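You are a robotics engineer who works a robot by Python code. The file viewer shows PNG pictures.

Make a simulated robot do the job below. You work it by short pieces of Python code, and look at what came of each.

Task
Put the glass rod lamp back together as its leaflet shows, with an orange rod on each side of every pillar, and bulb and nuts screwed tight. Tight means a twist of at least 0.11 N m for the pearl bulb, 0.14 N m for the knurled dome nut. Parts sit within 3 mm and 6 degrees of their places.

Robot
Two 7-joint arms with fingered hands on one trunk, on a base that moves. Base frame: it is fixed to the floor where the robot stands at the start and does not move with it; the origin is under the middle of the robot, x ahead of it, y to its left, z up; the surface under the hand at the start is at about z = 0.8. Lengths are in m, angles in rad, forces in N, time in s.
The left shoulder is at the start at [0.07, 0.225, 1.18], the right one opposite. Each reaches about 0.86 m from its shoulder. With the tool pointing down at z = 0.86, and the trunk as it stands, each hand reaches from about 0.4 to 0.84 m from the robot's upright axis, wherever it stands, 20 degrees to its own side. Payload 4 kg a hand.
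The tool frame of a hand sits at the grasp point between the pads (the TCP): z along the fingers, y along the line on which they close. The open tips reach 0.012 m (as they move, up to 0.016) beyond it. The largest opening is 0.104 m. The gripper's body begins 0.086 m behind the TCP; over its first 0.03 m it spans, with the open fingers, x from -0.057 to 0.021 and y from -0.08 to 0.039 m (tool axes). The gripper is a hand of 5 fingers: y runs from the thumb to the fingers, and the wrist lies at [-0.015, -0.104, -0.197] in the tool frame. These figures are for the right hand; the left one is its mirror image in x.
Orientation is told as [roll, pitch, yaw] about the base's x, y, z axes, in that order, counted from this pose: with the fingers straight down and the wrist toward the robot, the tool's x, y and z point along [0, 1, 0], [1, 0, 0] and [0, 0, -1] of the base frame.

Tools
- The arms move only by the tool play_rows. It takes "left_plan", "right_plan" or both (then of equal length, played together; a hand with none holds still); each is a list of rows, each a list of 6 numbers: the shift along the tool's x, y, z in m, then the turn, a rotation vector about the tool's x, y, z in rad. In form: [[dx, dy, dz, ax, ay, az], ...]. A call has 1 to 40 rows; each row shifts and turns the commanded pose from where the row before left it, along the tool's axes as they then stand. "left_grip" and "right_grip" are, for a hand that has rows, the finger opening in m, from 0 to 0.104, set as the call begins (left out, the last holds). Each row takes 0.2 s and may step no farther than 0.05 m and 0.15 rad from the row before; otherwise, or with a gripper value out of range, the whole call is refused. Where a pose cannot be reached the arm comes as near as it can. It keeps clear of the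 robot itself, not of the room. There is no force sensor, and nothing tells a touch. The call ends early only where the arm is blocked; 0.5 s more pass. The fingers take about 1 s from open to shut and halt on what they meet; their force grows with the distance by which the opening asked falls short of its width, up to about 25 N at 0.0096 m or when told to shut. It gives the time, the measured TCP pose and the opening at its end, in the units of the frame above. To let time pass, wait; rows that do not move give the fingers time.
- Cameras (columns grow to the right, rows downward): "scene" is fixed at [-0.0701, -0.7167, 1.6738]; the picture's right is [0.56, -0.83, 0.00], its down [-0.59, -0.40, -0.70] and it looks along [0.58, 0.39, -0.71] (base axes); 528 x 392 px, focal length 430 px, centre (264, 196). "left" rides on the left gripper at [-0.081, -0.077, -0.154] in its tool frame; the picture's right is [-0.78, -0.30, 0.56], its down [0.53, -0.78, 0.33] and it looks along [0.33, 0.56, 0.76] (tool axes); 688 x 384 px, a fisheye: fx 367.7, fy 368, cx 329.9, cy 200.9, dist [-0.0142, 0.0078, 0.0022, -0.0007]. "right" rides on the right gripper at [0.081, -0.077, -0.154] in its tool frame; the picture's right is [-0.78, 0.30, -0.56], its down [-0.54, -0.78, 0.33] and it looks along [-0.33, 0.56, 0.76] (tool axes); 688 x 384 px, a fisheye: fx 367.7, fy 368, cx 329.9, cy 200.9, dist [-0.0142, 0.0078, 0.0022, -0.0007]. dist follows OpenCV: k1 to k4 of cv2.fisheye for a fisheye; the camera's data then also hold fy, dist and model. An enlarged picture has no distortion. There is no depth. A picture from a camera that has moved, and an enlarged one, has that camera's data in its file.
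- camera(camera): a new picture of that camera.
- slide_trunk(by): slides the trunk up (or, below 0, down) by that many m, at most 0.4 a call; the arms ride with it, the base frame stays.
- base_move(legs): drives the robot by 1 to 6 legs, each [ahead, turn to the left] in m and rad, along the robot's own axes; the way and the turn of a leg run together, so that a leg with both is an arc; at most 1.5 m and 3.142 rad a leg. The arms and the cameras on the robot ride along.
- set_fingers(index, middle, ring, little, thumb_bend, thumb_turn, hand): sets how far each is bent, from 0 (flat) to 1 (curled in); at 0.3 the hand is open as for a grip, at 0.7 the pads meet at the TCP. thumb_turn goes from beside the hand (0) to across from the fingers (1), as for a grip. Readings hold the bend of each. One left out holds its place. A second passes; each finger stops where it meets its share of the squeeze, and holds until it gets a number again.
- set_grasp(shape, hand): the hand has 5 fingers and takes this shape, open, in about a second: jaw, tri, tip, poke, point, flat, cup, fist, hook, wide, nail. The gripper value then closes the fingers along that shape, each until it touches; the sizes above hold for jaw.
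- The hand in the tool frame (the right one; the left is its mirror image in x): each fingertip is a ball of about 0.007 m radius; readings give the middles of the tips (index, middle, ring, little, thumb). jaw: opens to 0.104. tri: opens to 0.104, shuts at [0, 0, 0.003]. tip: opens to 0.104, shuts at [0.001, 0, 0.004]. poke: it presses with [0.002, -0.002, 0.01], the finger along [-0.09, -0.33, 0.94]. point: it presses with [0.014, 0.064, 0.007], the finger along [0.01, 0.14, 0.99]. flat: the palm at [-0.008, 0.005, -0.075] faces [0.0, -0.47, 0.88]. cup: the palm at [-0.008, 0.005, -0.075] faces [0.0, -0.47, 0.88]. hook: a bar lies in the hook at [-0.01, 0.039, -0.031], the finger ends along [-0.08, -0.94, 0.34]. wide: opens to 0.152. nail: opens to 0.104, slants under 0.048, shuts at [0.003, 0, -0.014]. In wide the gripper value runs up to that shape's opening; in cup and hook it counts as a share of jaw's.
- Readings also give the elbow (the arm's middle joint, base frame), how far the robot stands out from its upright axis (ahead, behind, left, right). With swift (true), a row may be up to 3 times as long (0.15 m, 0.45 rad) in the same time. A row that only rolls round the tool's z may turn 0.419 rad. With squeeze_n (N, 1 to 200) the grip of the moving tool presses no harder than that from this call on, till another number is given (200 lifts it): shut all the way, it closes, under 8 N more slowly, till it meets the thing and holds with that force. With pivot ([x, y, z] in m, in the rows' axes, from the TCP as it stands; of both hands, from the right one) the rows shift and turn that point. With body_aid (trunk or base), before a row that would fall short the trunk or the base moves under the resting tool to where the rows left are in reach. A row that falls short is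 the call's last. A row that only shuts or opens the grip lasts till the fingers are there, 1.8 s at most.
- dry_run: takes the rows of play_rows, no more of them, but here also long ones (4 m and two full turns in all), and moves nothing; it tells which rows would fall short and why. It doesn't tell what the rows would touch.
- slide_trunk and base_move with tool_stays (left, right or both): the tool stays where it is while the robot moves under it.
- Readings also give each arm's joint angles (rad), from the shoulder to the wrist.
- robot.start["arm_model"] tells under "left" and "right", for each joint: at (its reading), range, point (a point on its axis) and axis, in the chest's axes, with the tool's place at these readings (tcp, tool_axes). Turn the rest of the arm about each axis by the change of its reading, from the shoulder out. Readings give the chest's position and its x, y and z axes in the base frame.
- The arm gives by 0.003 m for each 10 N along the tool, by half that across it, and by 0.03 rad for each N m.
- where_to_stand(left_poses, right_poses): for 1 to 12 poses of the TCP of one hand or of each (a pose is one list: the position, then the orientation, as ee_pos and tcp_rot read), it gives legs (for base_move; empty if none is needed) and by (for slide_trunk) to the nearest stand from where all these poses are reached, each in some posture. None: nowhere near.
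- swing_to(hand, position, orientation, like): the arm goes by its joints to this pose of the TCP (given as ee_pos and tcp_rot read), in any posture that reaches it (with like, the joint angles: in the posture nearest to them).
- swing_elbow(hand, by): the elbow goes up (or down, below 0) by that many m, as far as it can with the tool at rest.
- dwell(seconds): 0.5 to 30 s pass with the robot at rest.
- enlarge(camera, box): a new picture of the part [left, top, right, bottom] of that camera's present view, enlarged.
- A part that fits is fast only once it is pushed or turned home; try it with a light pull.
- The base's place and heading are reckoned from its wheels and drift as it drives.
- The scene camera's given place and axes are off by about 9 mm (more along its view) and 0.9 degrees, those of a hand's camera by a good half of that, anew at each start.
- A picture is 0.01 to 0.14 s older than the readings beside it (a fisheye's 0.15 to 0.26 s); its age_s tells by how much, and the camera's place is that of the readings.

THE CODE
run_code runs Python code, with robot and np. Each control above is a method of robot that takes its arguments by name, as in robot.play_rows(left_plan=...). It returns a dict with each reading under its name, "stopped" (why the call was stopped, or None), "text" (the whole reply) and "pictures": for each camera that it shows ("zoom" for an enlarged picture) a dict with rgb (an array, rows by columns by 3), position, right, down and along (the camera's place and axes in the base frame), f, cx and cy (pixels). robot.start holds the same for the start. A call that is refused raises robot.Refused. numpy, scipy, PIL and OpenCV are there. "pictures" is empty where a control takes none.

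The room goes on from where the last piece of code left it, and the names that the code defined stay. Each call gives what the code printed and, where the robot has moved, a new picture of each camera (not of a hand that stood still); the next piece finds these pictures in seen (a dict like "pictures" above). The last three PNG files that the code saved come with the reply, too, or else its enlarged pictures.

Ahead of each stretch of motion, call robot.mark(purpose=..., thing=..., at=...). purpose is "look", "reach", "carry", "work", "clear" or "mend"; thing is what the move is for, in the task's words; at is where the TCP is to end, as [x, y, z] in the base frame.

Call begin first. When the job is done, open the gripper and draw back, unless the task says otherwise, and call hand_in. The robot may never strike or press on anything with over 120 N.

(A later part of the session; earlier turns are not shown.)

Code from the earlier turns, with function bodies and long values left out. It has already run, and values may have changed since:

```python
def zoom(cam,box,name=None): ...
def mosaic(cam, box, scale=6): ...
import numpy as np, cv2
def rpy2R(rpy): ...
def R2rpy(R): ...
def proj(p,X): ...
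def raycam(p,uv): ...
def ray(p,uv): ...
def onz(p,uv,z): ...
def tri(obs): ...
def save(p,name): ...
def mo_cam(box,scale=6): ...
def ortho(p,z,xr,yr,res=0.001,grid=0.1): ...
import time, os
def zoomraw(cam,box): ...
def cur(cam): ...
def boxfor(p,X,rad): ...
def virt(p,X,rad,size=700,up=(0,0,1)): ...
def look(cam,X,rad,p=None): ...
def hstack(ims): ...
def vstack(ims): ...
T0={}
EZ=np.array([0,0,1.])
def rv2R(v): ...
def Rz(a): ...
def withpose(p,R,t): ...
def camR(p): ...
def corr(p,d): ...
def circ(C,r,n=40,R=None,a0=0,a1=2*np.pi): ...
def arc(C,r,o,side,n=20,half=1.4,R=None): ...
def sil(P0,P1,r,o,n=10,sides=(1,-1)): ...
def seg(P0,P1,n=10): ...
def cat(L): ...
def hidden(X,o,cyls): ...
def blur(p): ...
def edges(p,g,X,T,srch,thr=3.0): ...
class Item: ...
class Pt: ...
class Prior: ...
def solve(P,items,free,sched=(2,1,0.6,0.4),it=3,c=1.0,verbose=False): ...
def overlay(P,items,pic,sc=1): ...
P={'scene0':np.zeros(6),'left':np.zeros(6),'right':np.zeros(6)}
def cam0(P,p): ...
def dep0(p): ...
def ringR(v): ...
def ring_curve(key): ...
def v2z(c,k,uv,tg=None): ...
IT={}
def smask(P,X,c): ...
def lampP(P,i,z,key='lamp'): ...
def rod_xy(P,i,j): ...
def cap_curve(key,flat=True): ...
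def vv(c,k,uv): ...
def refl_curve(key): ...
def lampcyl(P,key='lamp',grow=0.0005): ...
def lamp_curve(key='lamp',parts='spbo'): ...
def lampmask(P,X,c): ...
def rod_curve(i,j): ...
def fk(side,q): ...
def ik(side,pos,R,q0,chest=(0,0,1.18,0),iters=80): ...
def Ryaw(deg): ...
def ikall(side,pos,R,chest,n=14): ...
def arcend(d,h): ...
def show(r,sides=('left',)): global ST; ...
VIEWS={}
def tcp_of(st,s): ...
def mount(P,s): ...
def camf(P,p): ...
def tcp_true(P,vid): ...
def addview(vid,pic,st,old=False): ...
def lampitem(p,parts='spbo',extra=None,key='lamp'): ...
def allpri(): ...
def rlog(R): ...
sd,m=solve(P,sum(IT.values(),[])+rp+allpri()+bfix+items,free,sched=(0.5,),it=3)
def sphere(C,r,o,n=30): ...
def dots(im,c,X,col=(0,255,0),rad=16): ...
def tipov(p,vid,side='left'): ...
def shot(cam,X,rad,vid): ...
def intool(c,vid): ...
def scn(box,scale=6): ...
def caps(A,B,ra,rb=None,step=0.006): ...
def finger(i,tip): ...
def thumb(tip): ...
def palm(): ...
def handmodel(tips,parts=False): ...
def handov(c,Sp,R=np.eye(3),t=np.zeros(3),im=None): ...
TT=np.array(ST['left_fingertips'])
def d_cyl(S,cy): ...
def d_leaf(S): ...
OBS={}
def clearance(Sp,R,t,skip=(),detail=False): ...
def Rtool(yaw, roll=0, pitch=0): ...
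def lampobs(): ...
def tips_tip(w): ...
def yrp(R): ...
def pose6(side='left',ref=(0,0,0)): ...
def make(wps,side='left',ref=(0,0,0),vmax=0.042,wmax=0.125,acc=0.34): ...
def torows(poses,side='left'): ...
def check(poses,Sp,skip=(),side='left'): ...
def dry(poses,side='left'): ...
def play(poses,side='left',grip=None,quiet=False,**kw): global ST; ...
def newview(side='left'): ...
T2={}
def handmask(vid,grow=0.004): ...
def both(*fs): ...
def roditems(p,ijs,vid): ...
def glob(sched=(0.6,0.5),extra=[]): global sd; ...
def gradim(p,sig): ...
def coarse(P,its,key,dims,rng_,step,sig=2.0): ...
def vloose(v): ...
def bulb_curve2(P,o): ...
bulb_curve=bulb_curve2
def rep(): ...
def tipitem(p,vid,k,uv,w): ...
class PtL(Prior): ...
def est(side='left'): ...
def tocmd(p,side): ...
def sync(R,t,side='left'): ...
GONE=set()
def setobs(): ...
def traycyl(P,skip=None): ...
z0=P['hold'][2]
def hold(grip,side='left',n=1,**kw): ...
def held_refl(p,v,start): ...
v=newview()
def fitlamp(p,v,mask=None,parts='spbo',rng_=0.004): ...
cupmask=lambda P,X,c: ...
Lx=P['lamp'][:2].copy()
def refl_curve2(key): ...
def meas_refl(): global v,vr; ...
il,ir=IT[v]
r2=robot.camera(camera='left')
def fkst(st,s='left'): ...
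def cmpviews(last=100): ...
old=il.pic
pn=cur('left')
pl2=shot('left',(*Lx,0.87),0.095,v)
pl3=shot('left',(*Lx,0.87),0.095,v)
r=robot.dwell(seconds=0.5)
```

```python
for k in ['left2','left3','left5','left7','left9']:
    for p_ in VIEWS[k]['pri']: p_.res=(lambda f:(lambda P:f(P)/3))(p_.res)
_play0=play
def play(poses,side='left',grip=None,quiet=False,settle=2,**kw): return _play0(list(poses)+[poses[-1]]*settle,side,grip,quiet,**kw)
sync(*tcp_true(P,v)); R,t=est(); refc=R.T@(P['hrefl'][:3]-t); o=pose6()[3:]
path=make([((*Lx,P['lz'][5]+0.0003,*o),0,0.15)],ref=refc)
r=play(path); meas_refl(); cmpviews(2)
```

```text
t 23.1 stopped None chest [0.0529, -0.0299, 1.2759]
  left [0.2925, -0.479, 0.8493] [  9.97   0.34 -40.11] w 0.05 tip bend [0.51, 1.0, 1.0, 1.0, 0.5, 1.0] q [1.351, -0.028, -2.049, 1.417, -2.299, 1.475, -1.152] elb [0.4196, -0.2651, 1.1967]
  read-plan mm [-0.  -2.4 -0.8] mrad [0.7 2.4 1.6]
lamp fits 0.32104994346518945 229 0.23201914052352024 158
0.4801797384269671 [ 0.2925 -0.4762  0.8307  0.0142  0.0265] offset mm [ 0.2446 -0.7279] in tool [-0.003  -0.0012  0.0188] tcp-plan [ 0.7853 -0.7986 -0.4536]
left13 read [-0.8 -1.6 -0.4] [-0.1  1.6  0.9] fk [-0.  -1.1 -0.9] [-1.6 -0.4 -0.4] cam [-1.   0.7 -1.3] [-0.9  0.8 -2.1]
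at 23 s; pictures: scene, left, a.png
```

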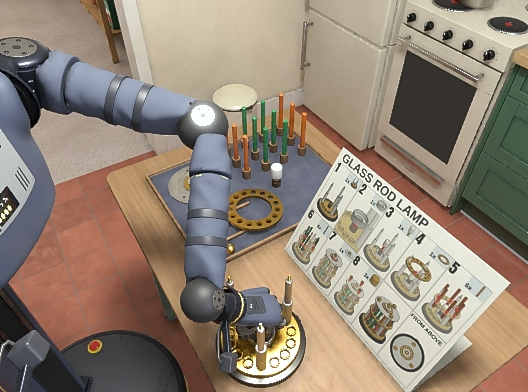

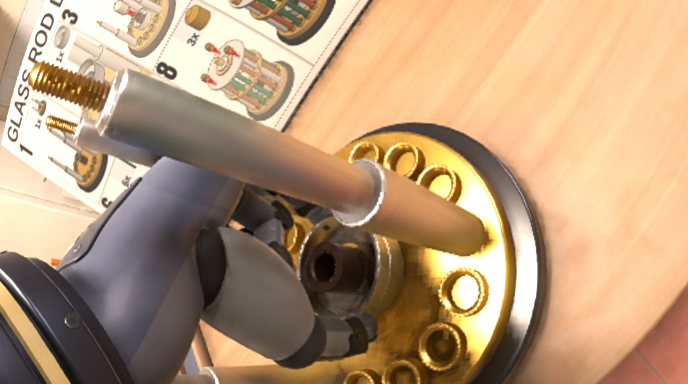

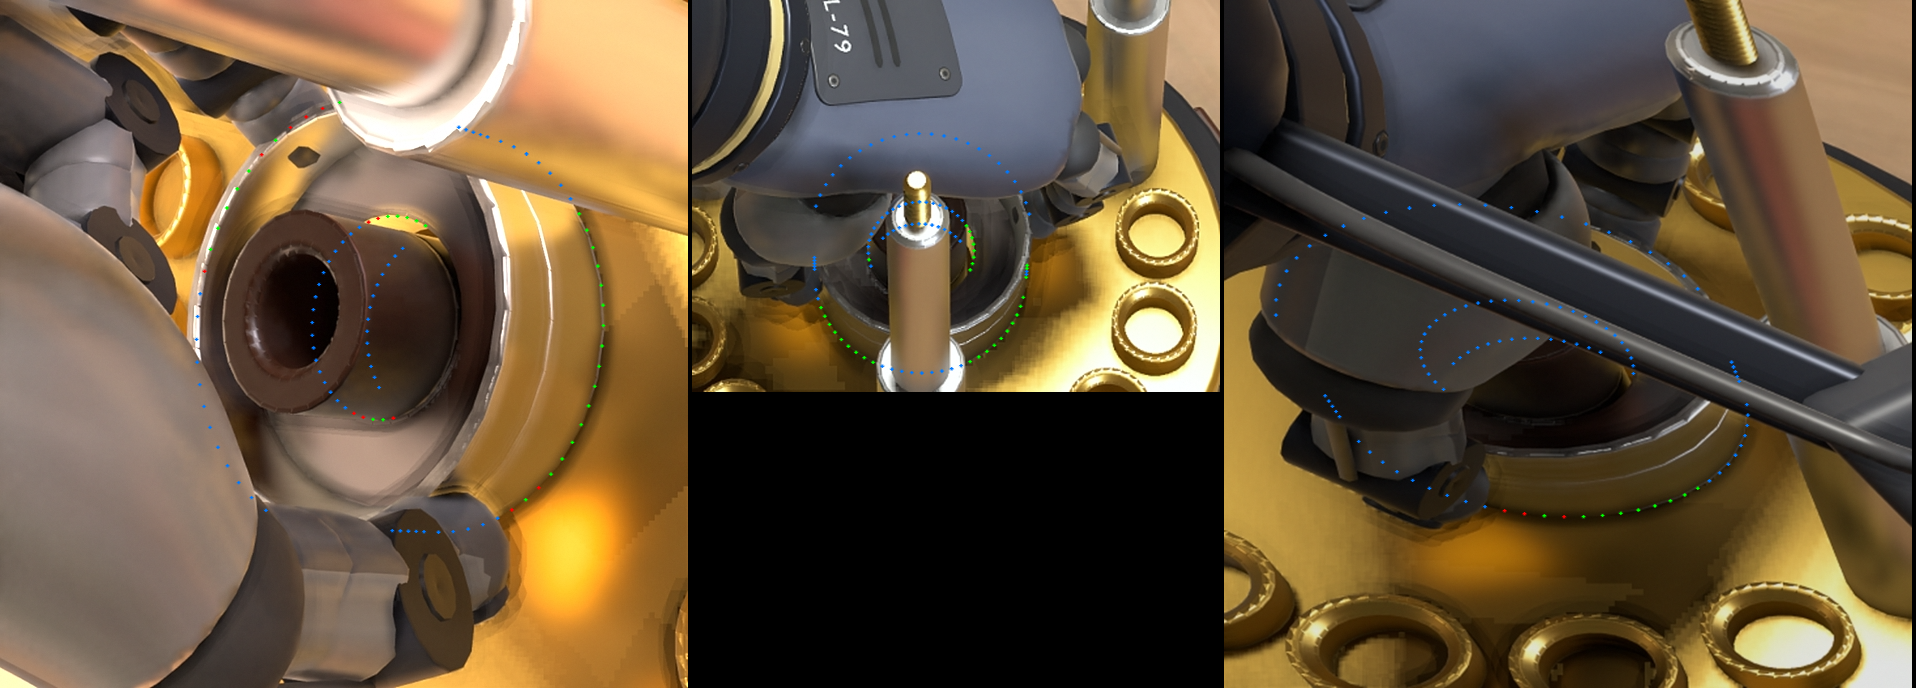

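```python
TC=np.array(ST['left_fingertips'])
def tips_tip(w,curl=None):
    T=(TC if curl is None else curl).copy(); y=w/2+0.0075
    T[0]=[0,y,0.004]; T[4]=[0,-y-0.001,0.0025]; return T
for w in (0.028,0.042):
    H_=handmodel(tips_tip(w))
    for roll,pitch in [(0,0),(5,0),(10,0),(14,0),(10,-4),(10,4)]:
        print(w,roll,pitch,[round(clearance(H_,Rtool(y,roll,pitch),np.r_[Lx,0.901]-Rtool(y,roll,pitch)@[0,0,0.003],skip=('socket','plate'))[0]*1000) for y in range(-120,1,10)])
bx=P['bulb'][:2]; H_=handmodel(tips_tip(0.046))
for roll in (0,10): print('pick',roll,[(y,round(clearance(H_,Rtool(y,roll),np.r_[bx,z0+0.058]-Rtool(y,roll)@[0,0,0.003],skip=('bulb',))[0]*1000)) for y in range(-90,41,10)])
save(hstack([virt(T0['right','bulb'],(*bx,z0+0.035),0.045),virt(T2['sbulb'],(*bx,z0+0.035),0.045)]),'a.png')
```

```text
0.028 0 0 [4, 4, -1, -4, -1, 4, 9, 9, 6, 4, 2, 2, 4]
0.028 5 0 [9, 7, 7, 3, 2, 5, 11, 13, 12, 11, 10, 11, 9]
0.028 10 0 [4, 4, 7, 9, 7, 8, 12, 16, 18, 15, 10, 7, 4]
0.028 14 0 [1, 3, 5, 7, 10, 10, 13, 14, 10, 8, 4, 2, 1]
0.028 10 -4 [5, 4, 7, 9, 5, 4, 8, 11, 12, 11, 9, 7, 5]
0.028 10 4 [1, 0, 1, 5, 9, 11, 11, 12, 14, 14, 9, 4, 1]
0.042 0 0 [4, 4, -1, -4, -1, 4, 9, 9, 6, 4, 2, 2, 4]
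0.042 5 0 [9, 7, 7, 3, 2, 5, 11, 13, 12, 11, 8, 7, 9]
0.042 10 0 [4, 4, 6, 8, 7, 8, 12, 16, 15, 12, 8, 6, 4]
0.042 14 0 [1, 3, 5, 7, 10, 10, 13, 14, 10, 8, 4, 2, 1]
0.042 10 -4 [4, 4, 7, 9, 5, 4, 8, 11, 12, 10, 6, 3, 4]
0.042 10 4 [1, -1, 1, 5, 9, 11, 11, 12, 14, 14, 9, 4, 1]
pick 0 [(-90, 18), (-80, 16), (-70, 14), (-60, 12), (-50, 11), (-40, 13), (-30, 13), (-20, 9), (-10, 7), (0, 10), (10, 13), (20, 18), (30, 22), (40, 25)]
pick 10 [(-90, 26), (-80, 26), (-70, 29), (-60, 29), (-50, 30), (-40, 31), (-30, 29), (-20, 25), (-10, 21), (0, 18), (10, 19), (20, 22), (30, 26), (40, 28)]
at 23 s; pictures: a.png
```

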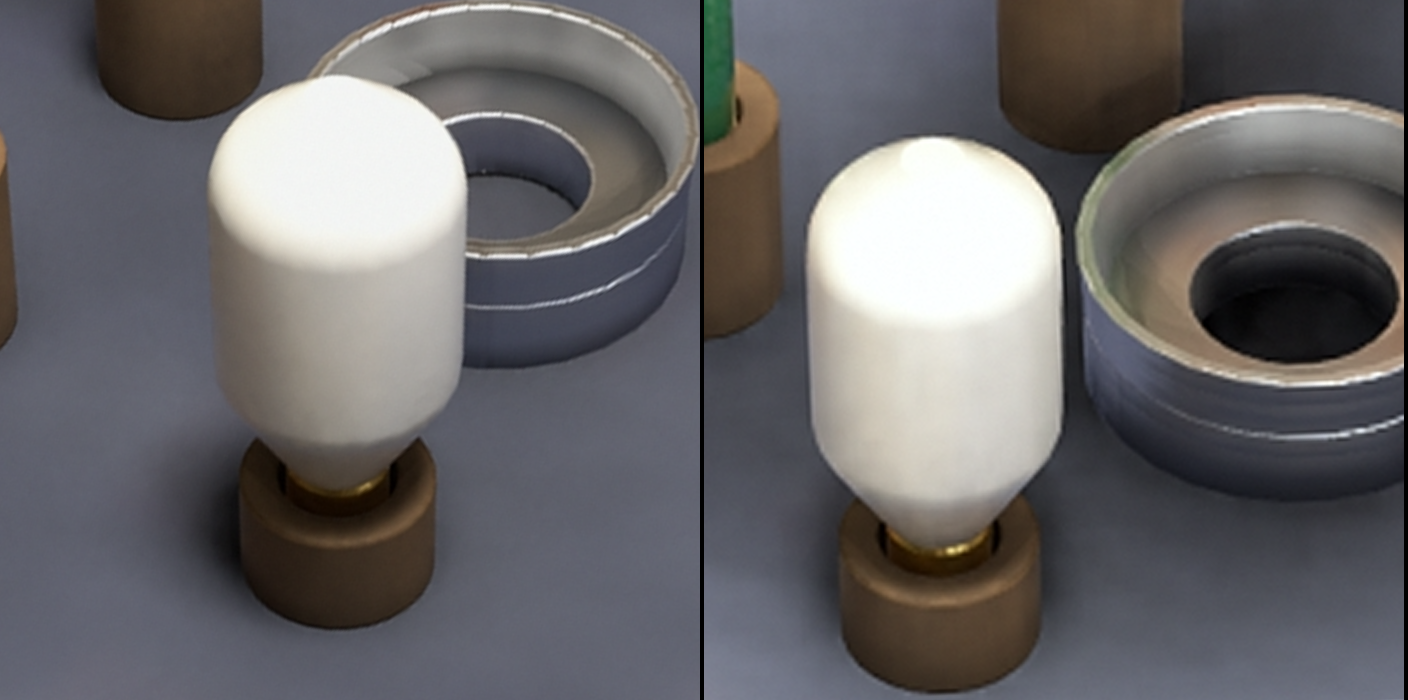

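```python
sync(*tcp_true(P,v)); setobs(); OBS['refl']=[(*Lx,0.0285,P['lz'][5],P['lz'][5]+0.022)]
REFT=np.array([0,-0.0008,0.003]); p=pose6(ref=REFT); o=p[3:]; bx=P['bulb'][:2].copy(); z0=P['hold'][2]
robot.mark(purpose='clear',thing='reflector cup',at=[float(p[0]),float(p[1]),1.03])
r=hold(0.064,settle=0); print(r['left_fingertips'])
Hn=handmodel(np.array(r['left_fingertips']))
path=make([((p[0],p[1],1.035,*o),0,0.8)],ref=REFT); check(path,Hn,skip=('plate',)); print(clearance(Hn,*est(),detail=True))
r=play(path,settle=0)
robot.mark(purpose='reach',thing='pearl bulb',at=[*map(float,bx),float(z0+0.06)])
path=make([((*bx,1.035,-30,8,0),0.08,1),((*bx,z0+0.10,-30,8,0),0,0.7)],ref=REFT); check(path,handmodel(tips_tip(0.048,TT)))
r=play(path,grip=0.048)
```

```text
t 24.6 stopped None chest [0.0529, -0.0298, 1.2759]
  left [0.2924, -0.4792, 0.8493] [  9.97   0.23 -40.11] w 0.0639 tip bend [0.45, 0.93, 0.96, 0.97, 0.45, 1.0] q [1.351, -0.03, -2.049, 1.415, -2.299, 1.475, -1.152] elb [0.4196, -0.2651, 1.1967]
  read-plan mm [-0.9 -1.8 -0.4] mrad [-1.4  0.1  0.9]
[[0.0, 0.0391, 0.0045], [0.0095, -0.004, -0.0479], [0.025, -0.0072, -0.0562], [0.0356, -0.008, -0.0637], [-0.0003, -0.0404, 0.0027]]
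rows 8 min clearance mm 2.9 refl row 0
[('refl', np.float64(2.5), [-0.0, -41.0, -3.0]), ('plate', np.float64(7.2), [0.0, 39.0, 5.0]), ('pil0', np.float64(7.9), [10.0, 35.0, -32.0]), ('pil5', np.float64(9.0), [37.0, -35.0, -114.0])]
t 26.6 stopped None chest [0.0525, -0.0291, 1.2806]
  left [0.292, -0.4808, 1.0403] [  9.97   0.34 -40.11] w 0.0639 tip bend [0.45, 0.93, 0.95, 0.97, 0.45, 1.0] q [1.66, 0.066, -1.803, 1.658, -2.049, 1.712, -1.264] elb [0.4526, -0.2614, 1.3072]
  read-plan mm [-1.3 -3.4  2.3] mrad [-0.1  1.6  0.9]
rows 17 min clearance mm 24.4 bulb row 16
t 30.5 stopped None chest [0.0523, -0.0289, 1.2806]
  left [0.7093, -0.2477, 0.9109] [  8.02  -0.4  -30.02] w 0.0472 tip bend [0.51, 0.93, 0.95, 0.97, 0.51, 1.0] q [1.538, 1.203, -2.087, 1.766, -2.487, 0.997, -1.644] elb [0.6104, 0.062, 1.2646]
  read-plan mm [-2.8  0.8  1.3] mrad [-3.2 -6.2 -0.4]
at 31 s; pictures: scene, left
```

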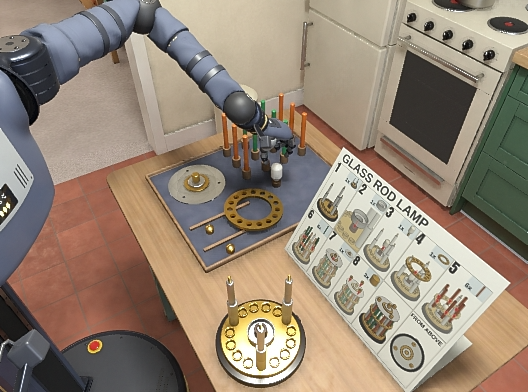

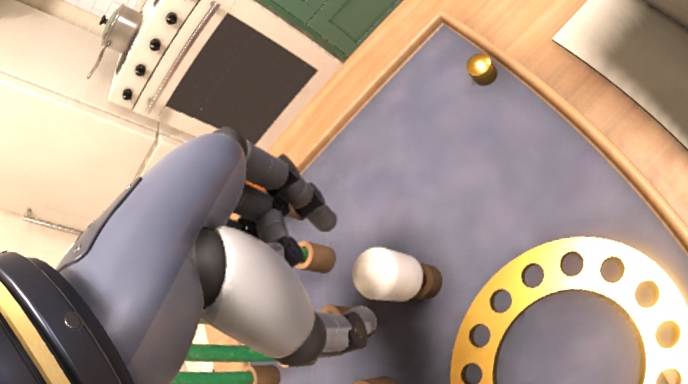

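```python
v=newview()
pb=shot('left',(*bx,z0+0.035),0.06,v); pg=shot('left',P['ring'][:3],0.09,v); pn=shot('left',P['pt_nutC']+[0,0,0],0.03,v)
new=[Item(pb,camf,bulb_curve,['bulb','bulbd','hold',v],mask=handmask(v)),Item(pg,camf,ring_curve('ring'),['ring','ringd',v])]+roditems(pb,[(2,2),(1,2),(0,2)],v)
print(coarse(P,new,v,[0,1],0.005,0.0005)); print(solve(P,new+vloose(v),[v],sched=(1.2,0.7,0.4))[1]); IT[v]=new
NUTPICS={'C':[pn,T2['nutC']]}
for k in ['left7','left9']: IT.pop(k,None)
glob((0.5,0.4)); 
for k in ['scene','leftM','lamp','lz','hold','rodd','ring','ringd','cap','bulb']: print(k,P[k],sd[k])
cmpviews()
def lampcheck(rad=0.115):
    p=shot('scene',(*P['lamp'][:2],0.9),rad,None); P['lamp2']=P['lamp'].copy(); it=lampitem(p,key='lamp2')
    m=solve(P,[it],['lamp2'],sched=(1.5,0.8,0.5))[1]; print('lamp shift mm/mrad',((P['lamp2']-P['lamp'])*1000).round(2),'med',round(m,2)); return p,it
p,it=lampcheck()
save(hstack([overlay(P,new,pb),overlay(P,new,pg),overlay(P,[it],p)]),'a.png')
```

```text
(array([ 0.001 , -0.0005]), np.float64(2.6624429577089455))
0.1307731077163687
med px 0.17621876984841583
scene [ 0.0112 -0.0036  0.0146  0.0051  0.0032  0.009 ] [0.0007 0.0005 0.0009 0.0003 0.0006 0.0007]
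leftM [-0.0789 -0.078  -0.1539  0.0012 -0.0135  0.0063] [0.0004 0.0004 0.0006 0.0008 0.0007 0.0008]
lamp [ 0.2924 -0.4759 -0.4305] [0.0005 0.0003 0.0009]
lz [0.8365 0.909  0.9793 0.997  0.8596 0.8296 0.814 ] [0.0006 0.0006 0.0006 0.0006 0.0006 0.0006 0.0007]
hold [0.0126 0.8352 0.8055] [0.     0.0006 0.0006]
rodd [0.0068 0.9549] [0.     0.0006]
ring [ 0.5907 -0.252   0.8201 -0.0017  0.0836  2.3027] [0.0005 0.0004 0.0006 0.0006 0.0006 0.001 ]
ringd [0.0799 0.0488 0.0078 0.0639 0.0079] [0.0001 0.     0.     0.0001 0.0001]
cap [ 0.5872 -0.0543  0.8096  1.1473] [0.0005 0.0004 0.0006 0.0012]
bulb [ 0.7125 -0.2468  0.7125 -0.2469] [0.0006 0.0005 0.0006 0.0005]
left1 read [0.8 0.9 0.2] [-1.4  1.  -0.5] fk [-0.7  0.   0.3] [-0.9  0.8 -0.1] cam [ 0.6 -0.4 -0.1] [-0.  -1.4 -0.1]
left2 read [-1.4 -0.9 -0.2] [ 0.8 -0.8  0.1] fk [-1.5  0.3  0.6] [-0.2  0.1 -1. ] cam [-0.6 -0.4  1.7] [0.  1.1 0.3]
left3 read [-0.2  0.1  0. ] [ 0.6  0.  -0.9] fk [-0.9 -1.7  0.5] [-2.7  0.7  0.8] cam [ 0.2 -0.2 -0.2] [-1.1 -0.3  1.1]
left4 read [-0.2  0.1  0.1] [ 0.1  0.  -0.9] fk [-0.3 -0.5  0. ] [ 1.2 -0.8  0.2] cam [ 0.1 -0.1 -0.1] [-0.3 -0.3  1.2]
left5 read [0.6 0.5 0.2] [ 0.2 -0.5  0.9] fk [ 0.5  0.4 -1.6] [ 1.9 -0.2 -0.4] cam [-0.6 -1.   0.3] [ 1.2 -0.1  1.5]
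left7 read [ 0.2  0.4 -0.2] [-0.2 -0.4  0. ] fk [ 0.   1.  -2.3] [-0.  -0.9 -1.7] cam [-0.3 -0.6  0.2] [-0.   0.7 -0.4]
left9 read [-0.1 -0.2 -0.4] [0.3 0.2 0.2] fk [ 0.7 -0.1 -0.1] [ 0.5 -2.2 -1.1] cam [0.2 0.3 0.7] [-0.  -0.9 -0.1]
left11 read [ 0.  -0.3 -0.7] [-0.4 -0.   0.8] fk [ 0.8 -0.2 -0.6] [ 0.6 -0.6  0.3] cam [0.3 0.2 0.4] [0.2 0.2 0.5]
left13 read [-0.5 -1.2  0.3] [0.2 1.  0.8] fk [ 0.3 -0.6 -0.2] [-1.3 -1.1 -0.5] cam [-0.7  0.5 -0.4] [-0.5  0.2 -1. ]
left15 read [-0.   0.4  0.2] [-0.1 -1.9  0.9] fk [-0.5  1.7 -0.7] [ 0.7 -1.2 -0.5] cam [-0.1 -0.3  0.1] [ 0.5  1.1 -1.3]
lamp shift mm/mrad [ 0.13  0.08 -0.08] med 0.18
at 31 s; pictures: a.png
```

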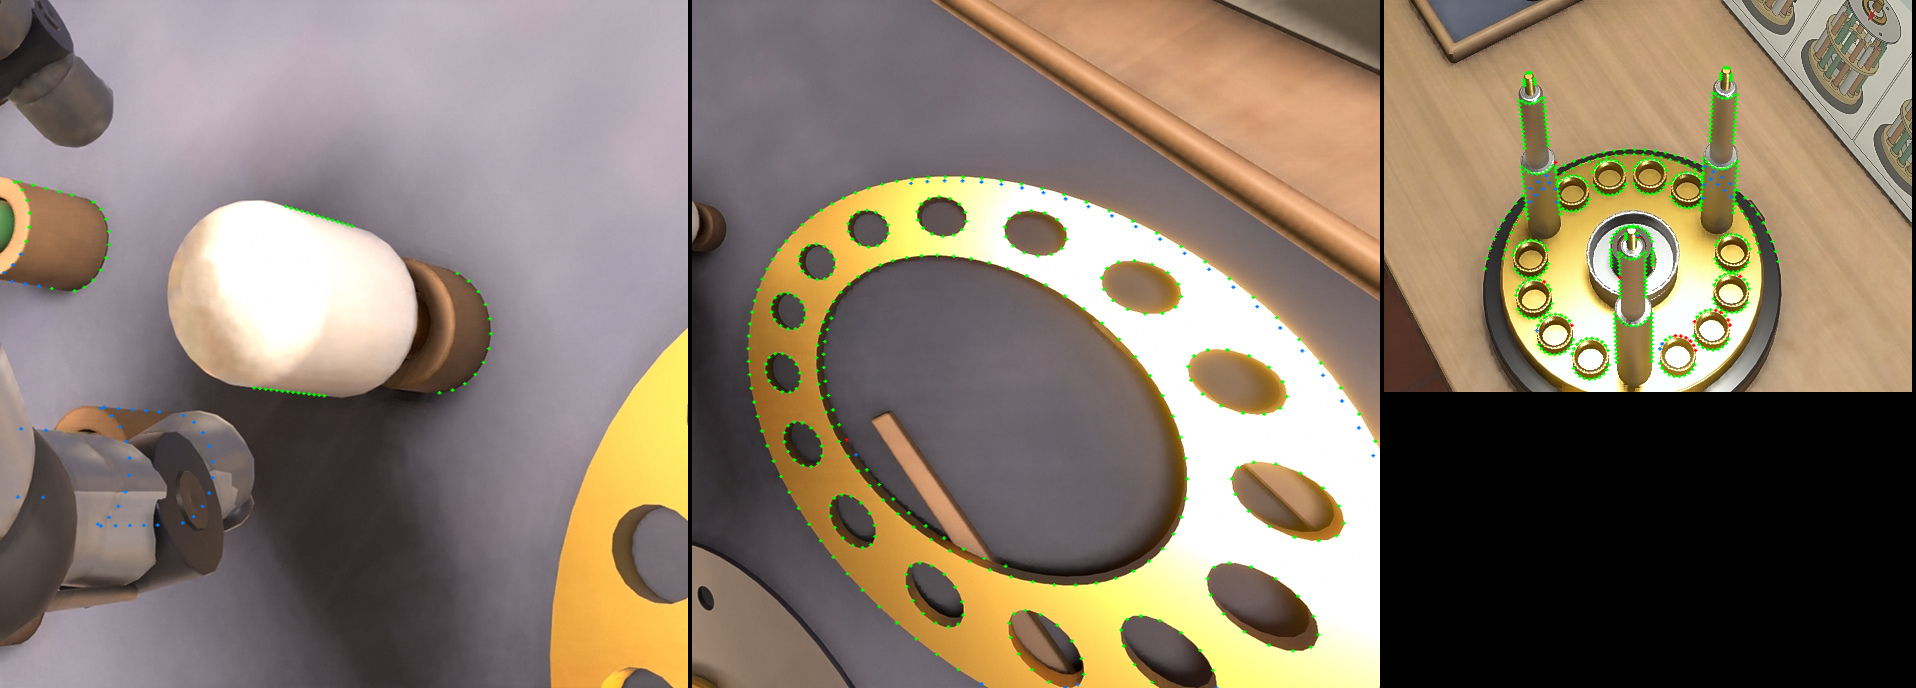

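```python
sync(*tcp_true(P,v)); setobs(); Lx=P['lamp'][:2].copy(); bx=P['bulb'][:2].copy(); z0=P['hold'][2]; GONE.add('bulb')
path=make([((*bx,z0+0.075,-30,8,0),0.005,0.4),((*bx,z0+0.057,-30,8,0),0,0.3)],ref=REFT); check(path,handmodel(np.array(ST['left_fingertips'])))
r=play(path,settle=0)
r=hold(0.0,squeeze_n=8,settle=0); print(r['left_fingertips'])
v=newview(); pb=shot('left',(*bx,z0+0.04),0.05,v); ps=shot('scene',(*bx,z0+0.04),0.05,v)
R,t=tcp_true(P,v); print('bulb axis in tool',R.T@(np.r_[bx,z0+0.057]-t))
save(hstack([pb,ps]),'a.png')
```

```text
rows 4 min clearance mm 7.7 bulb row 2
t 31.7 stopped None chest [0.0525, -0.0291, 1.2806]
  left [0.7121, -0.2466, 0.8643] [  8.19   0.11 -30.14] w 0.0472 tip bend [0.51, 0.93, 0.95, 0.97, 0.51, 1.0] q [1.428, 1.134, -2.094, 1.66, -2.545, 0.915, -1.566] elb [0.6093, 0.0425, 1.2495]
  read-plan mm [-0.9  1.  -1.2] mrad [ 3.9  0.  -2.4]
t 33.4 stopped None chest [0.0524, -0.029, 1.2806]
  left [0.7121, -0.2464, 0.8645] [  8.19   0.   -30.14] w 0.0276 tip bend [0.61, 0.95, 0.98, 0.99, 0.59, 1.0] q [1.428, 1.136, -2.094, 1.66, -2.545, 0.915, -1.566] elb [0.6093, 0.0425, 1.2495]
  read-plan mm [-0.9  1.2 -1. ] mrad [ 2.9 -1.7 -2.4]
[[0.0004, 0.0192, 0.004], [0.0089, -0.0018, -0.0512], [0.0244, -0.0071, -0.0595], [0.036, -0.0067, -0.0657], [0.0001, -0.0224, 0.0028]]
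bulb axis in tool [-0.0006 -0.0025  0.0003]
at 33 s; pictures: scene, left, a.png
```

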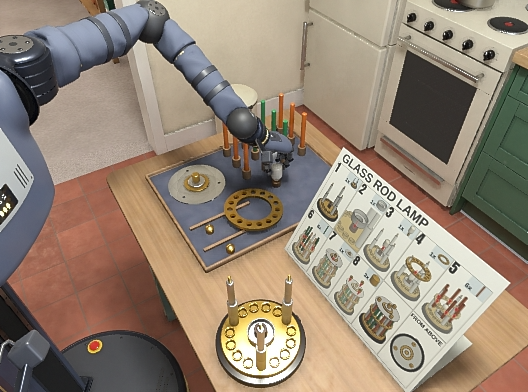

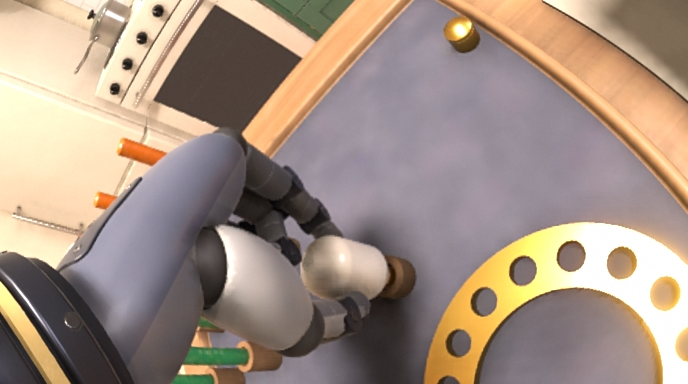

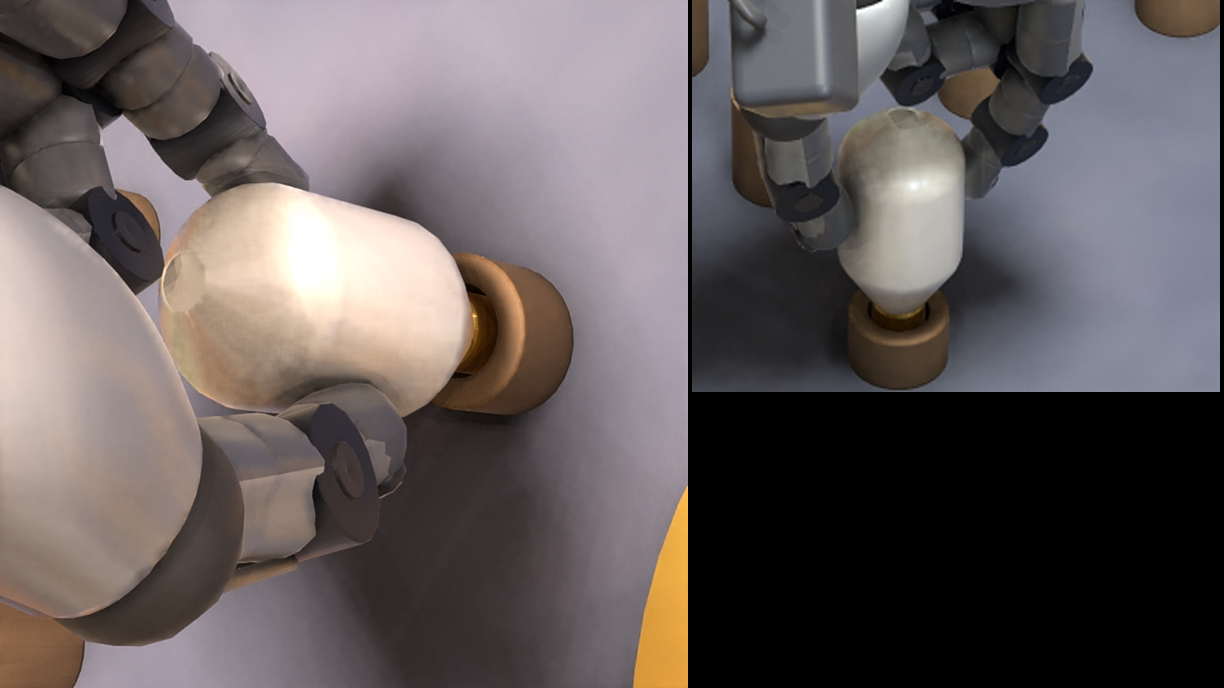

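```python
def fitview(v,its,rng_=0.004):
    coarse(P,its,v,[0,1],rng_,0.0004); return solve(P,its+vloose(v),[v],sched=(1.2,0.7,0.4))[1]
pg=shot('left',P['ring'][:3],0.09,v); new=[Item(pg,camf,ring_curve('ring'),['ring','ringd',v])]
print(solve(P,new+VIEWS[v]['pri'],[v],sched=(1.5,1,0.5))[1]); IT[v]=new
sync(*tcp_true(P,v)); setobs(); OBS['refl']=[(*Lx,0.0285,P['lz'][5],P['lz'][5]+0.022)]
R,t=est(); refb=R.T@(np.r_[bx,z0]-t); print(refb)
Hn=handmodel(np.array(ST['left_fingertips'])); up=R.T@EZ
Hb=np.vstack([Hn,caps(refb+up*0.007,refb+up*0.02,0.007),caps(refb+up*0.04,refb+up*0.062,0.016)])
path=make([((*bx,z0+0.025,-30,8,0),0.008,0.4),((bx[0]-0.01,bx[1]-0.01,0.97,-30,8,0),0.07,1),((0.42,-0.41,1.025,-30,8,0),0.08,1),((*Lx,1.025,-30,8,0),0.03,1),((*Lx,0.868,-30,8,0),0,0.6)],ref=refb)
check(path[3:-3],Hb); check(path,Hn)
robot.mark(purpose='carry',thing='pearl bulb',at=(path[-1][1]-[0,0,0.015]).tolist())
r=play(path); print(r['left_fingertips'])
v=newview(); vr=newview('right'); R,t=est(); g=t+R@refb
pl=shot('left',(*Lx,0.87),0.095,v); ph=shot('left',g+[0,0,0.035],0.045,v); ps=shot('scene',g+[0,0,0.03],0.05,v); pr=shot('right',(*Lx,0.9),0.11,vr); pr2=shot('right',g+[0,0,0.03],0.05,vr)
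save(hstack([ph,ps,pr2]),'a.png')
```

```text
0.09745959676422608
[-0.008  -0.0012  0.0582]
rows 18 min clearance mm 12.5 bulbhold row 0
rows 24 min clearance mm 11.2 pil0 row 22
t 38.8 stopped None chest [0.053, -0.0304, 1.2802]
  left [0.2942, -0.478, 0.9244] [  8.14   0.17 -29.74] w 0.0272 tip bend [0.61, 1.0, 1.0, 1.0, 0.58, 1.0] q [1.511, -0.017, -1.995, 1.51, -2.103, 1.597, -1.018] elb [0.4274, -0.2698, 1.2533]
  read-plan mm [ 0.8 -1.4 -2.4] mrad [3.6 1.4 4.6]
[[0.0004, 0.0192, 0.004], [0.0094, -0.0025, -0.0585], [0.025, -0.0045, -0.0648], [0.0371, -0.0051, -0.0709], [0.0001, -0.0224, 0.0028]]
at 39 s; pictures: scene, left, a.png
```

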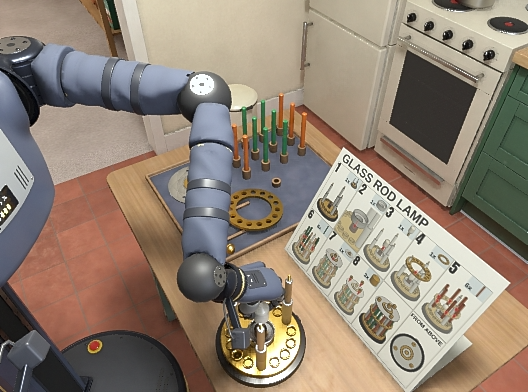

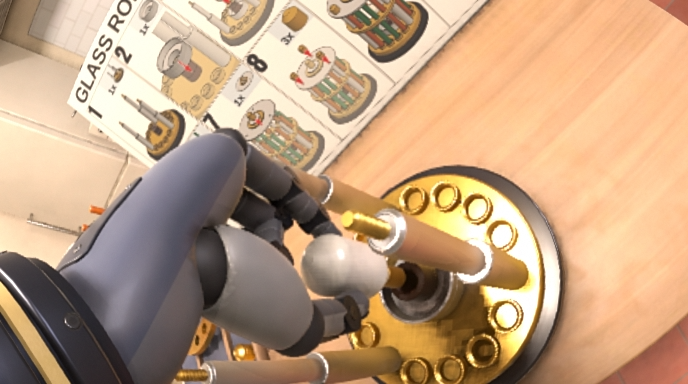

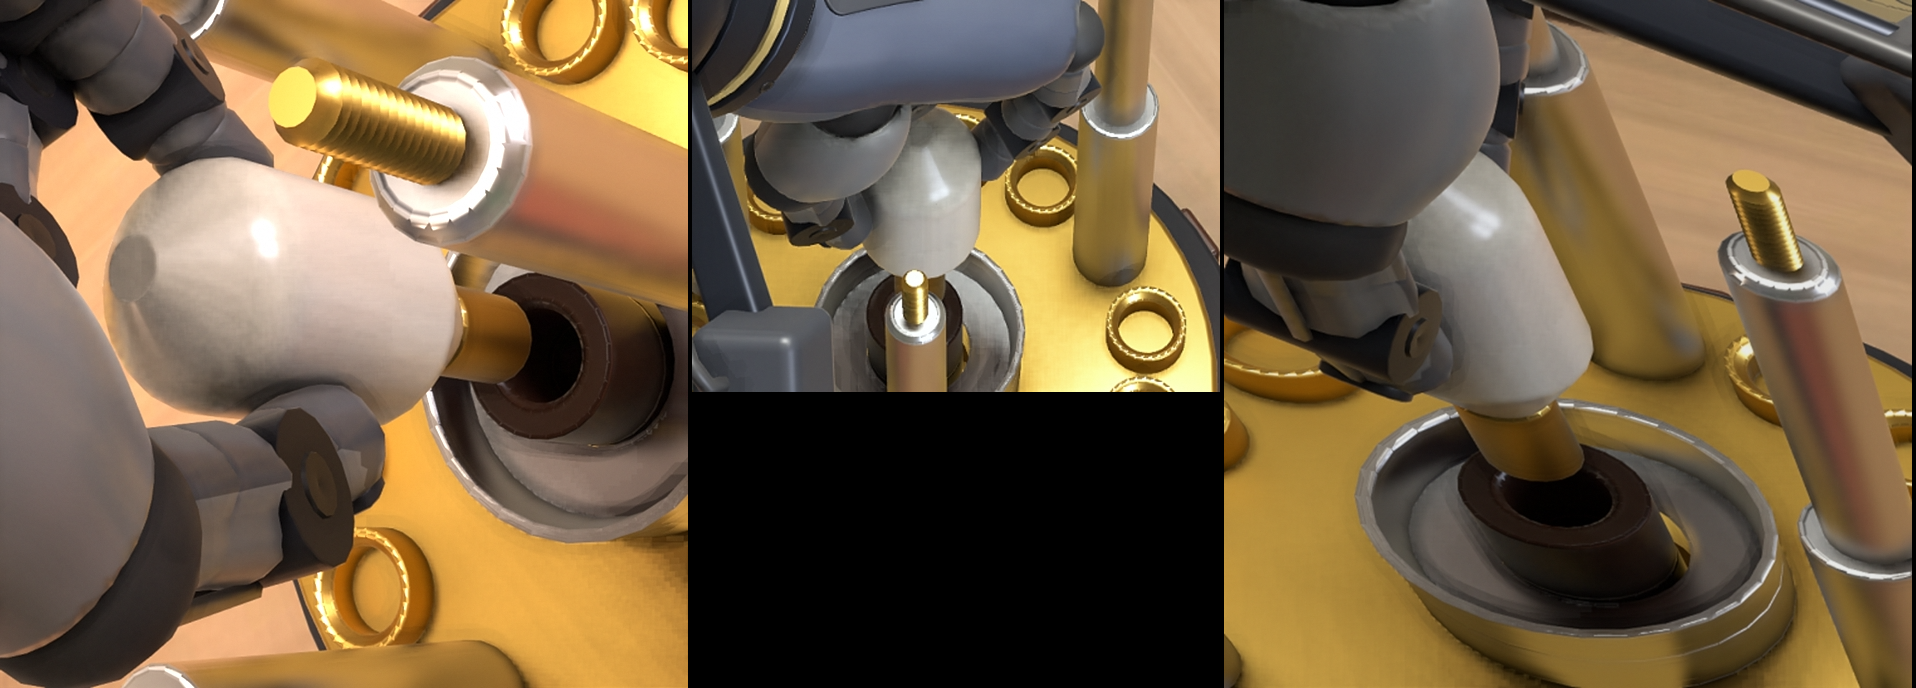

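```python
def bulb_curve3(P,o):
    v=P['hbulb']; C=v[:3]; R=rv2R([v[3],v[4],0]); z=R[:,2]; rb,rB,h1,h3,rt=P['hbd']
    return cat([sil(C+z*0.001,C+z*0.011,rb,o,10),arc(C,rb,o,'near',16,1.4,R),sil(C+z*0.034,C+z*0.062,rB,o,16),circ(C+z*h3,rt,20,R),arc(C+z*h1,rB,o,'near',16,0.9,R)])
P['hbd']=np.array([0.007,0.016,0.031,0.076,0.004])
def meas_bulb(freed=False,base=True,pics=True):
    global v,vr,bits
    v=newview(); vr=newview('right'); R,t=est(); g=t+R@refb; Lx=P['lamp'][:2]
    pl=shot('left',(*Lx,0.87),0.095,v); ph=shot('left',g+[0,0,0.035],0.045,v); ps=shot('scene',g+[0,0,0.03],0.05,v); pr=shot('right',(*Lx,0.9),0.11,vr); pr2=shot('right',g+[0,0,0.03],0.05,vr)
    cm=lambda P,X,c:~hidden(X,c['position'],[(*Lx,0.031,0.82,0.853),(*Lx,0.018,g[2]+0.02,g[2]+0.075),(*Lx,0.009,g[2],g[2]+0.03)])
    il,m,n=fitlamp(pl,v,both(handmask(v),cm)); ir,m2_,n2=fitlamp(pr,vr,both(handmask(v),cm)); print('lamp fits',round(m,2),n,round(m2_,2),n2); IT[v]=[il,ir]
    R,t=tcp_true(P,v); P['hbulb'][:3]=t+R@refb
    bm=lambda P,X,c:(X[:,2]>P['lz'][4]+0.001)
    bits=[Item(p,camf,bulb_curve3,['hbulb','hbd'],mask=both(handmask(v,0.0005),lampmask,bm)) for p in (ph,ps,pr2)]
    print(coarse(P,bits,'hbulb',[0,1,2],0.003,0.0005))
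    m=solve(P,bits,['hbulb'],sched=(1.2,0.8,0.5))[1]
    if freed: m=solve(P,bits,['hbulb','hbd'],sched=(1.5,1,0.6,0.4))[1]; print(P['hbd'])
    print(round(m,2),P['hbulb'],'tip offset mm',((P['hbulb'][:2]-Lx)*1000).round(2),'over socket',round((P['hbulb'][2]-P['lz'][4])*1000,2),'in tool',R.T@(P['hbulb'][:3]-t),'tcp-plan',((t-est()[1])*1000).round(1))
    if pics: save(hstack([overlay(P,bits,p) for p in (ph,ps,pr2)]),'a.png')
P['hbulb']=np.r_[g,0,0]
meas_bulb(True)
```

```text
lamp fits 0.31 323 0.26 277
(array([0.0005, 0.    , 0.0025]), np.float64(1.795962632327789))
[0.0068 0.0159 0.033  0.0793 0.004 ]
0.23 [ 0.2954 -0.4758  0.8681  0.0056 -0.0064] tip offset mm [2.99 0.05] over socket 8.56 in tool [-0.0072 -0.0005  0.0569] tcp-plan [ 2.2 -0.3 -1.3]
at 39 s; pictures: a.png
```

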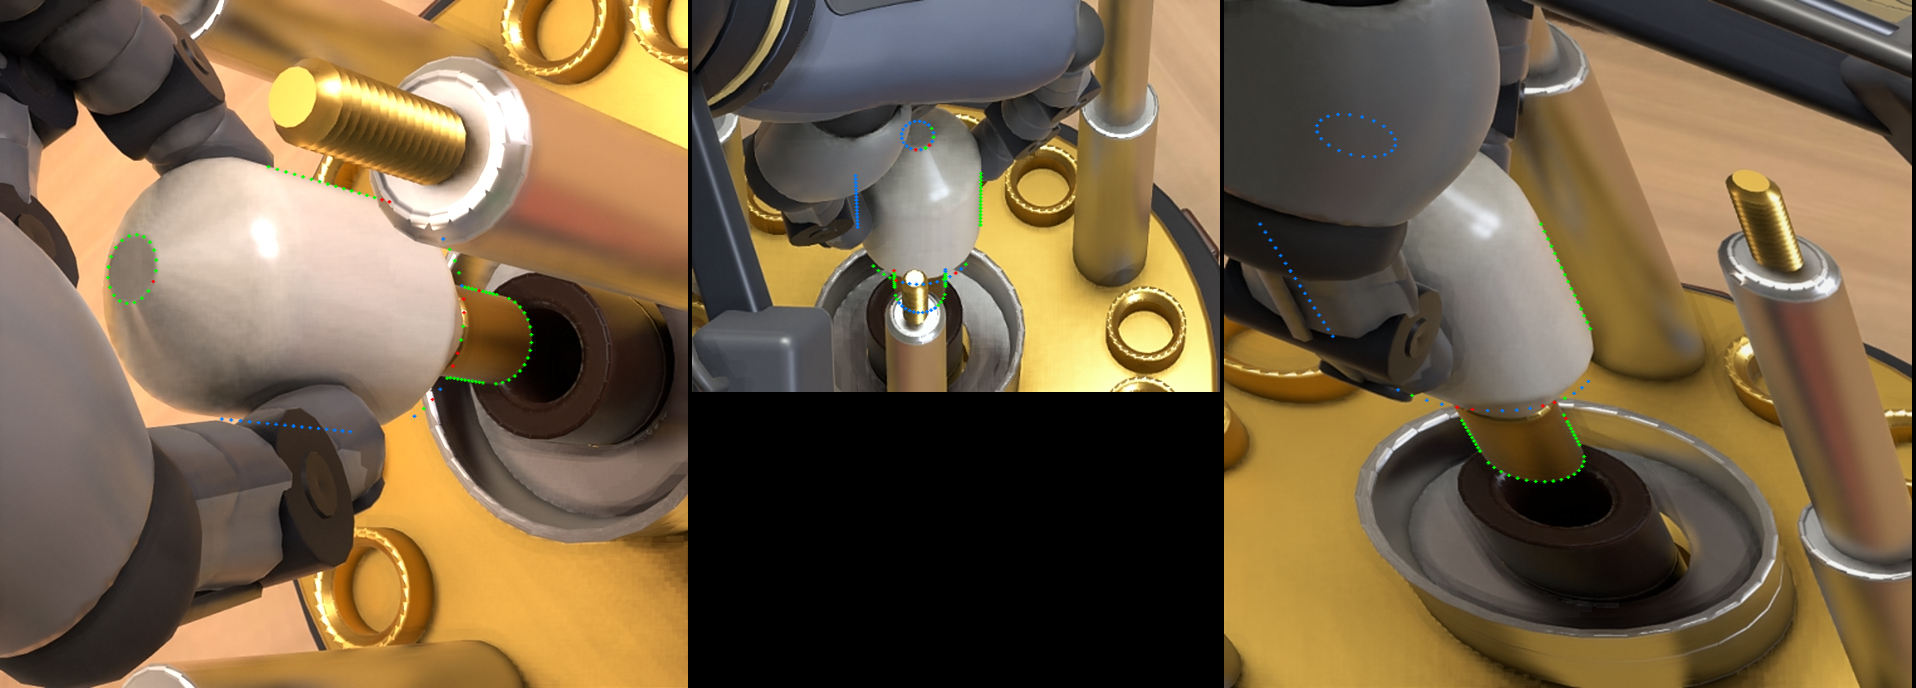

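```python
sync(*tcp_true(P,v)); R,t=est(); refb=R.T@(P['hbulb'][:3]-t); o=pose6()[3:]; zs=P['lz'][4]
path=make([((*Lx,zs+0.005,*o),0.001,0.1),((*Lx,zs+0.0005,*o),0,0.1)],ref=refb)
r=play(path); meas_bulb()
```

```text
t 39.9 stopped None chest [0.053, -0.0305, 1.2802]
  left [0.2902, -0.4765, 0.9194] [  8.14   0.17 -29.62] w 0.0281 tip bend [0.61, 1.0, 1.0, 1.0, 0.58, 1.0] q [1.496, -0.03, -2.002, 1.497, -2.11, 1.592, -1.007] elb [0.4249, -0.272, 1.2473]
  read-plan mm [-2.3  0.4  1.9] mrad [1.1 0.9 0.3]
lamp fits 0.3 303 0.27 242
(array([0.    , 0.0005, 0.002 ]), np.float64(1.8616935278402302))
0.54 [ 0.2905 -0.4744  0.8616  0.0043  0.0302] tip offset mm [-1.91  1.47] over socket 2.02 in tool [-0.0071 -0.0014  0.0561] tcp-plan [-1.2  1.   0.6]
at 40 s; pictures: scene, left, a.png
```

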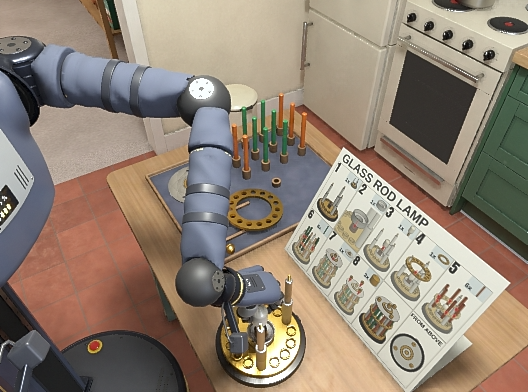

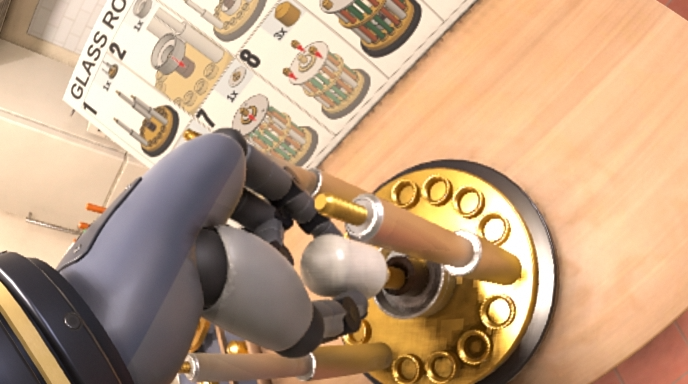

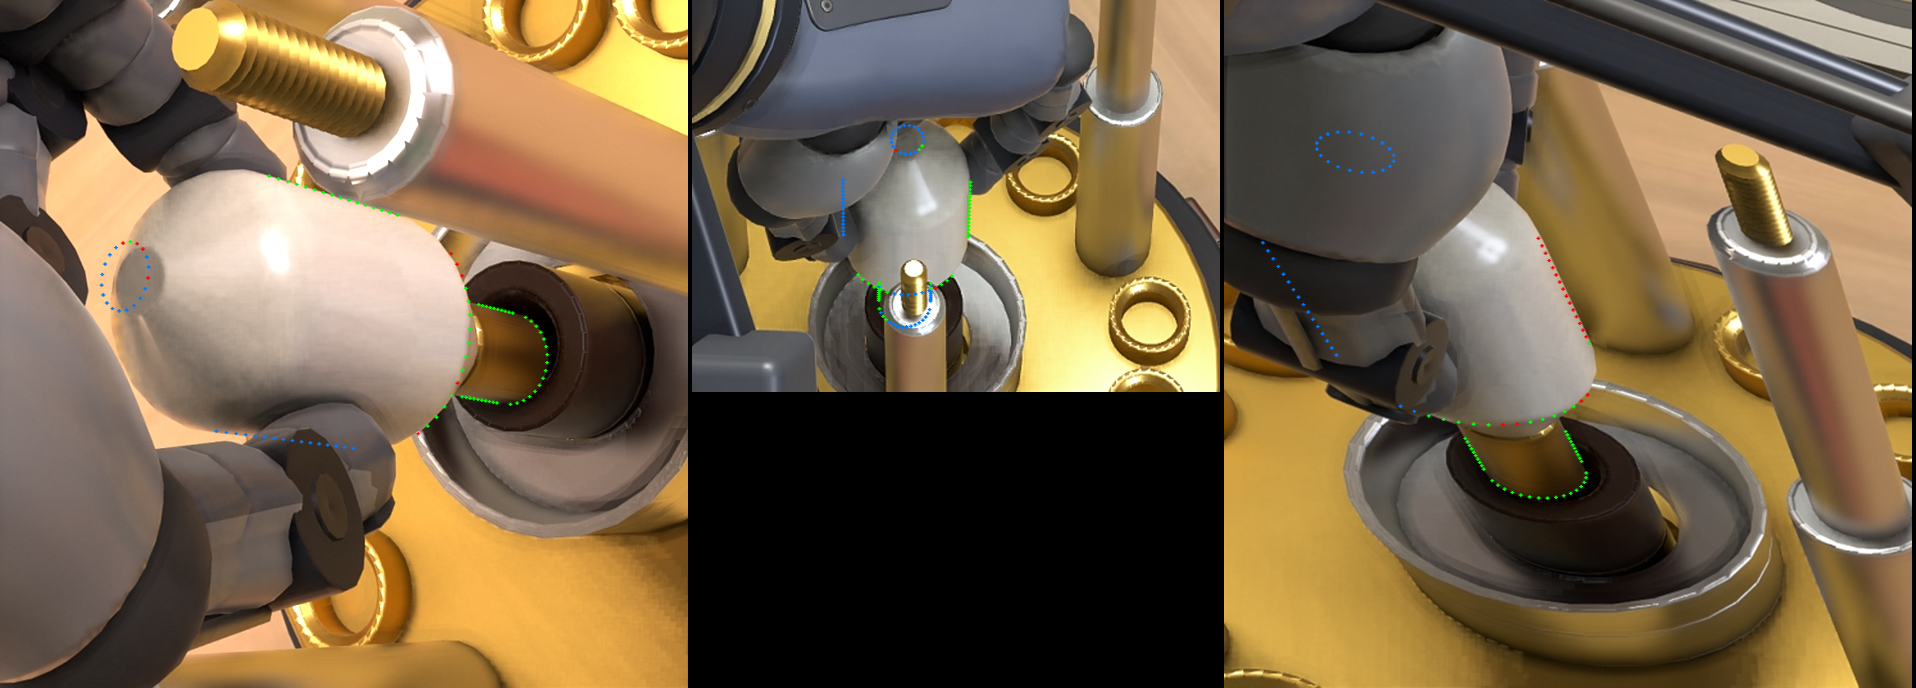

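```python
R,t=tcp_true(P,v); P['hbulb']=np.r_[t+R@refb,0.005,-0.006]
m=solve(P,bits,['hbulb'],sched=(1.0,0.8,0.5,0.4))[1]
print(round(m,2),P['hbulb'],'tip offset mm',((P['hbulb'][:2]-Lx)*1000).round(2),'over socket',round((P['hbulb'][2]-P['lz'][4])*1000,2),'in tool',R.T@(P['hbulb'][:3]-t))
save(hstack([overlay(P,bits,I.pic) for I in bits]),'a.png'); cmpviews(4)
```

```text
0.28 [ 0.291  -0.4743  0.8608  0.0117  0.0022] tip offset mm [-1.42  1.59] over socket 1.23 in tool [-0.0069 -0.0011  0.0569]
left19 read [-1.3 -1.1 -1.1] [ 1.1  0.9 -1.7] fk [ 0.8 -0.5  0.8] [ 0.5 -1.6 -1.1] cam [-0.6  0.9  0.2] [0.9 2.4 0.9]
left21 read [-1.2 -0.6  1.3] [ 1.4  0.7 -0.4] fk [ 0.4 -1.3  0.8] [-0.7  0.2  0.2] cam [ 0.5 -0.3  0.5] [1.4 0.4 0.5]
at 40 s; pictures: a.png
```

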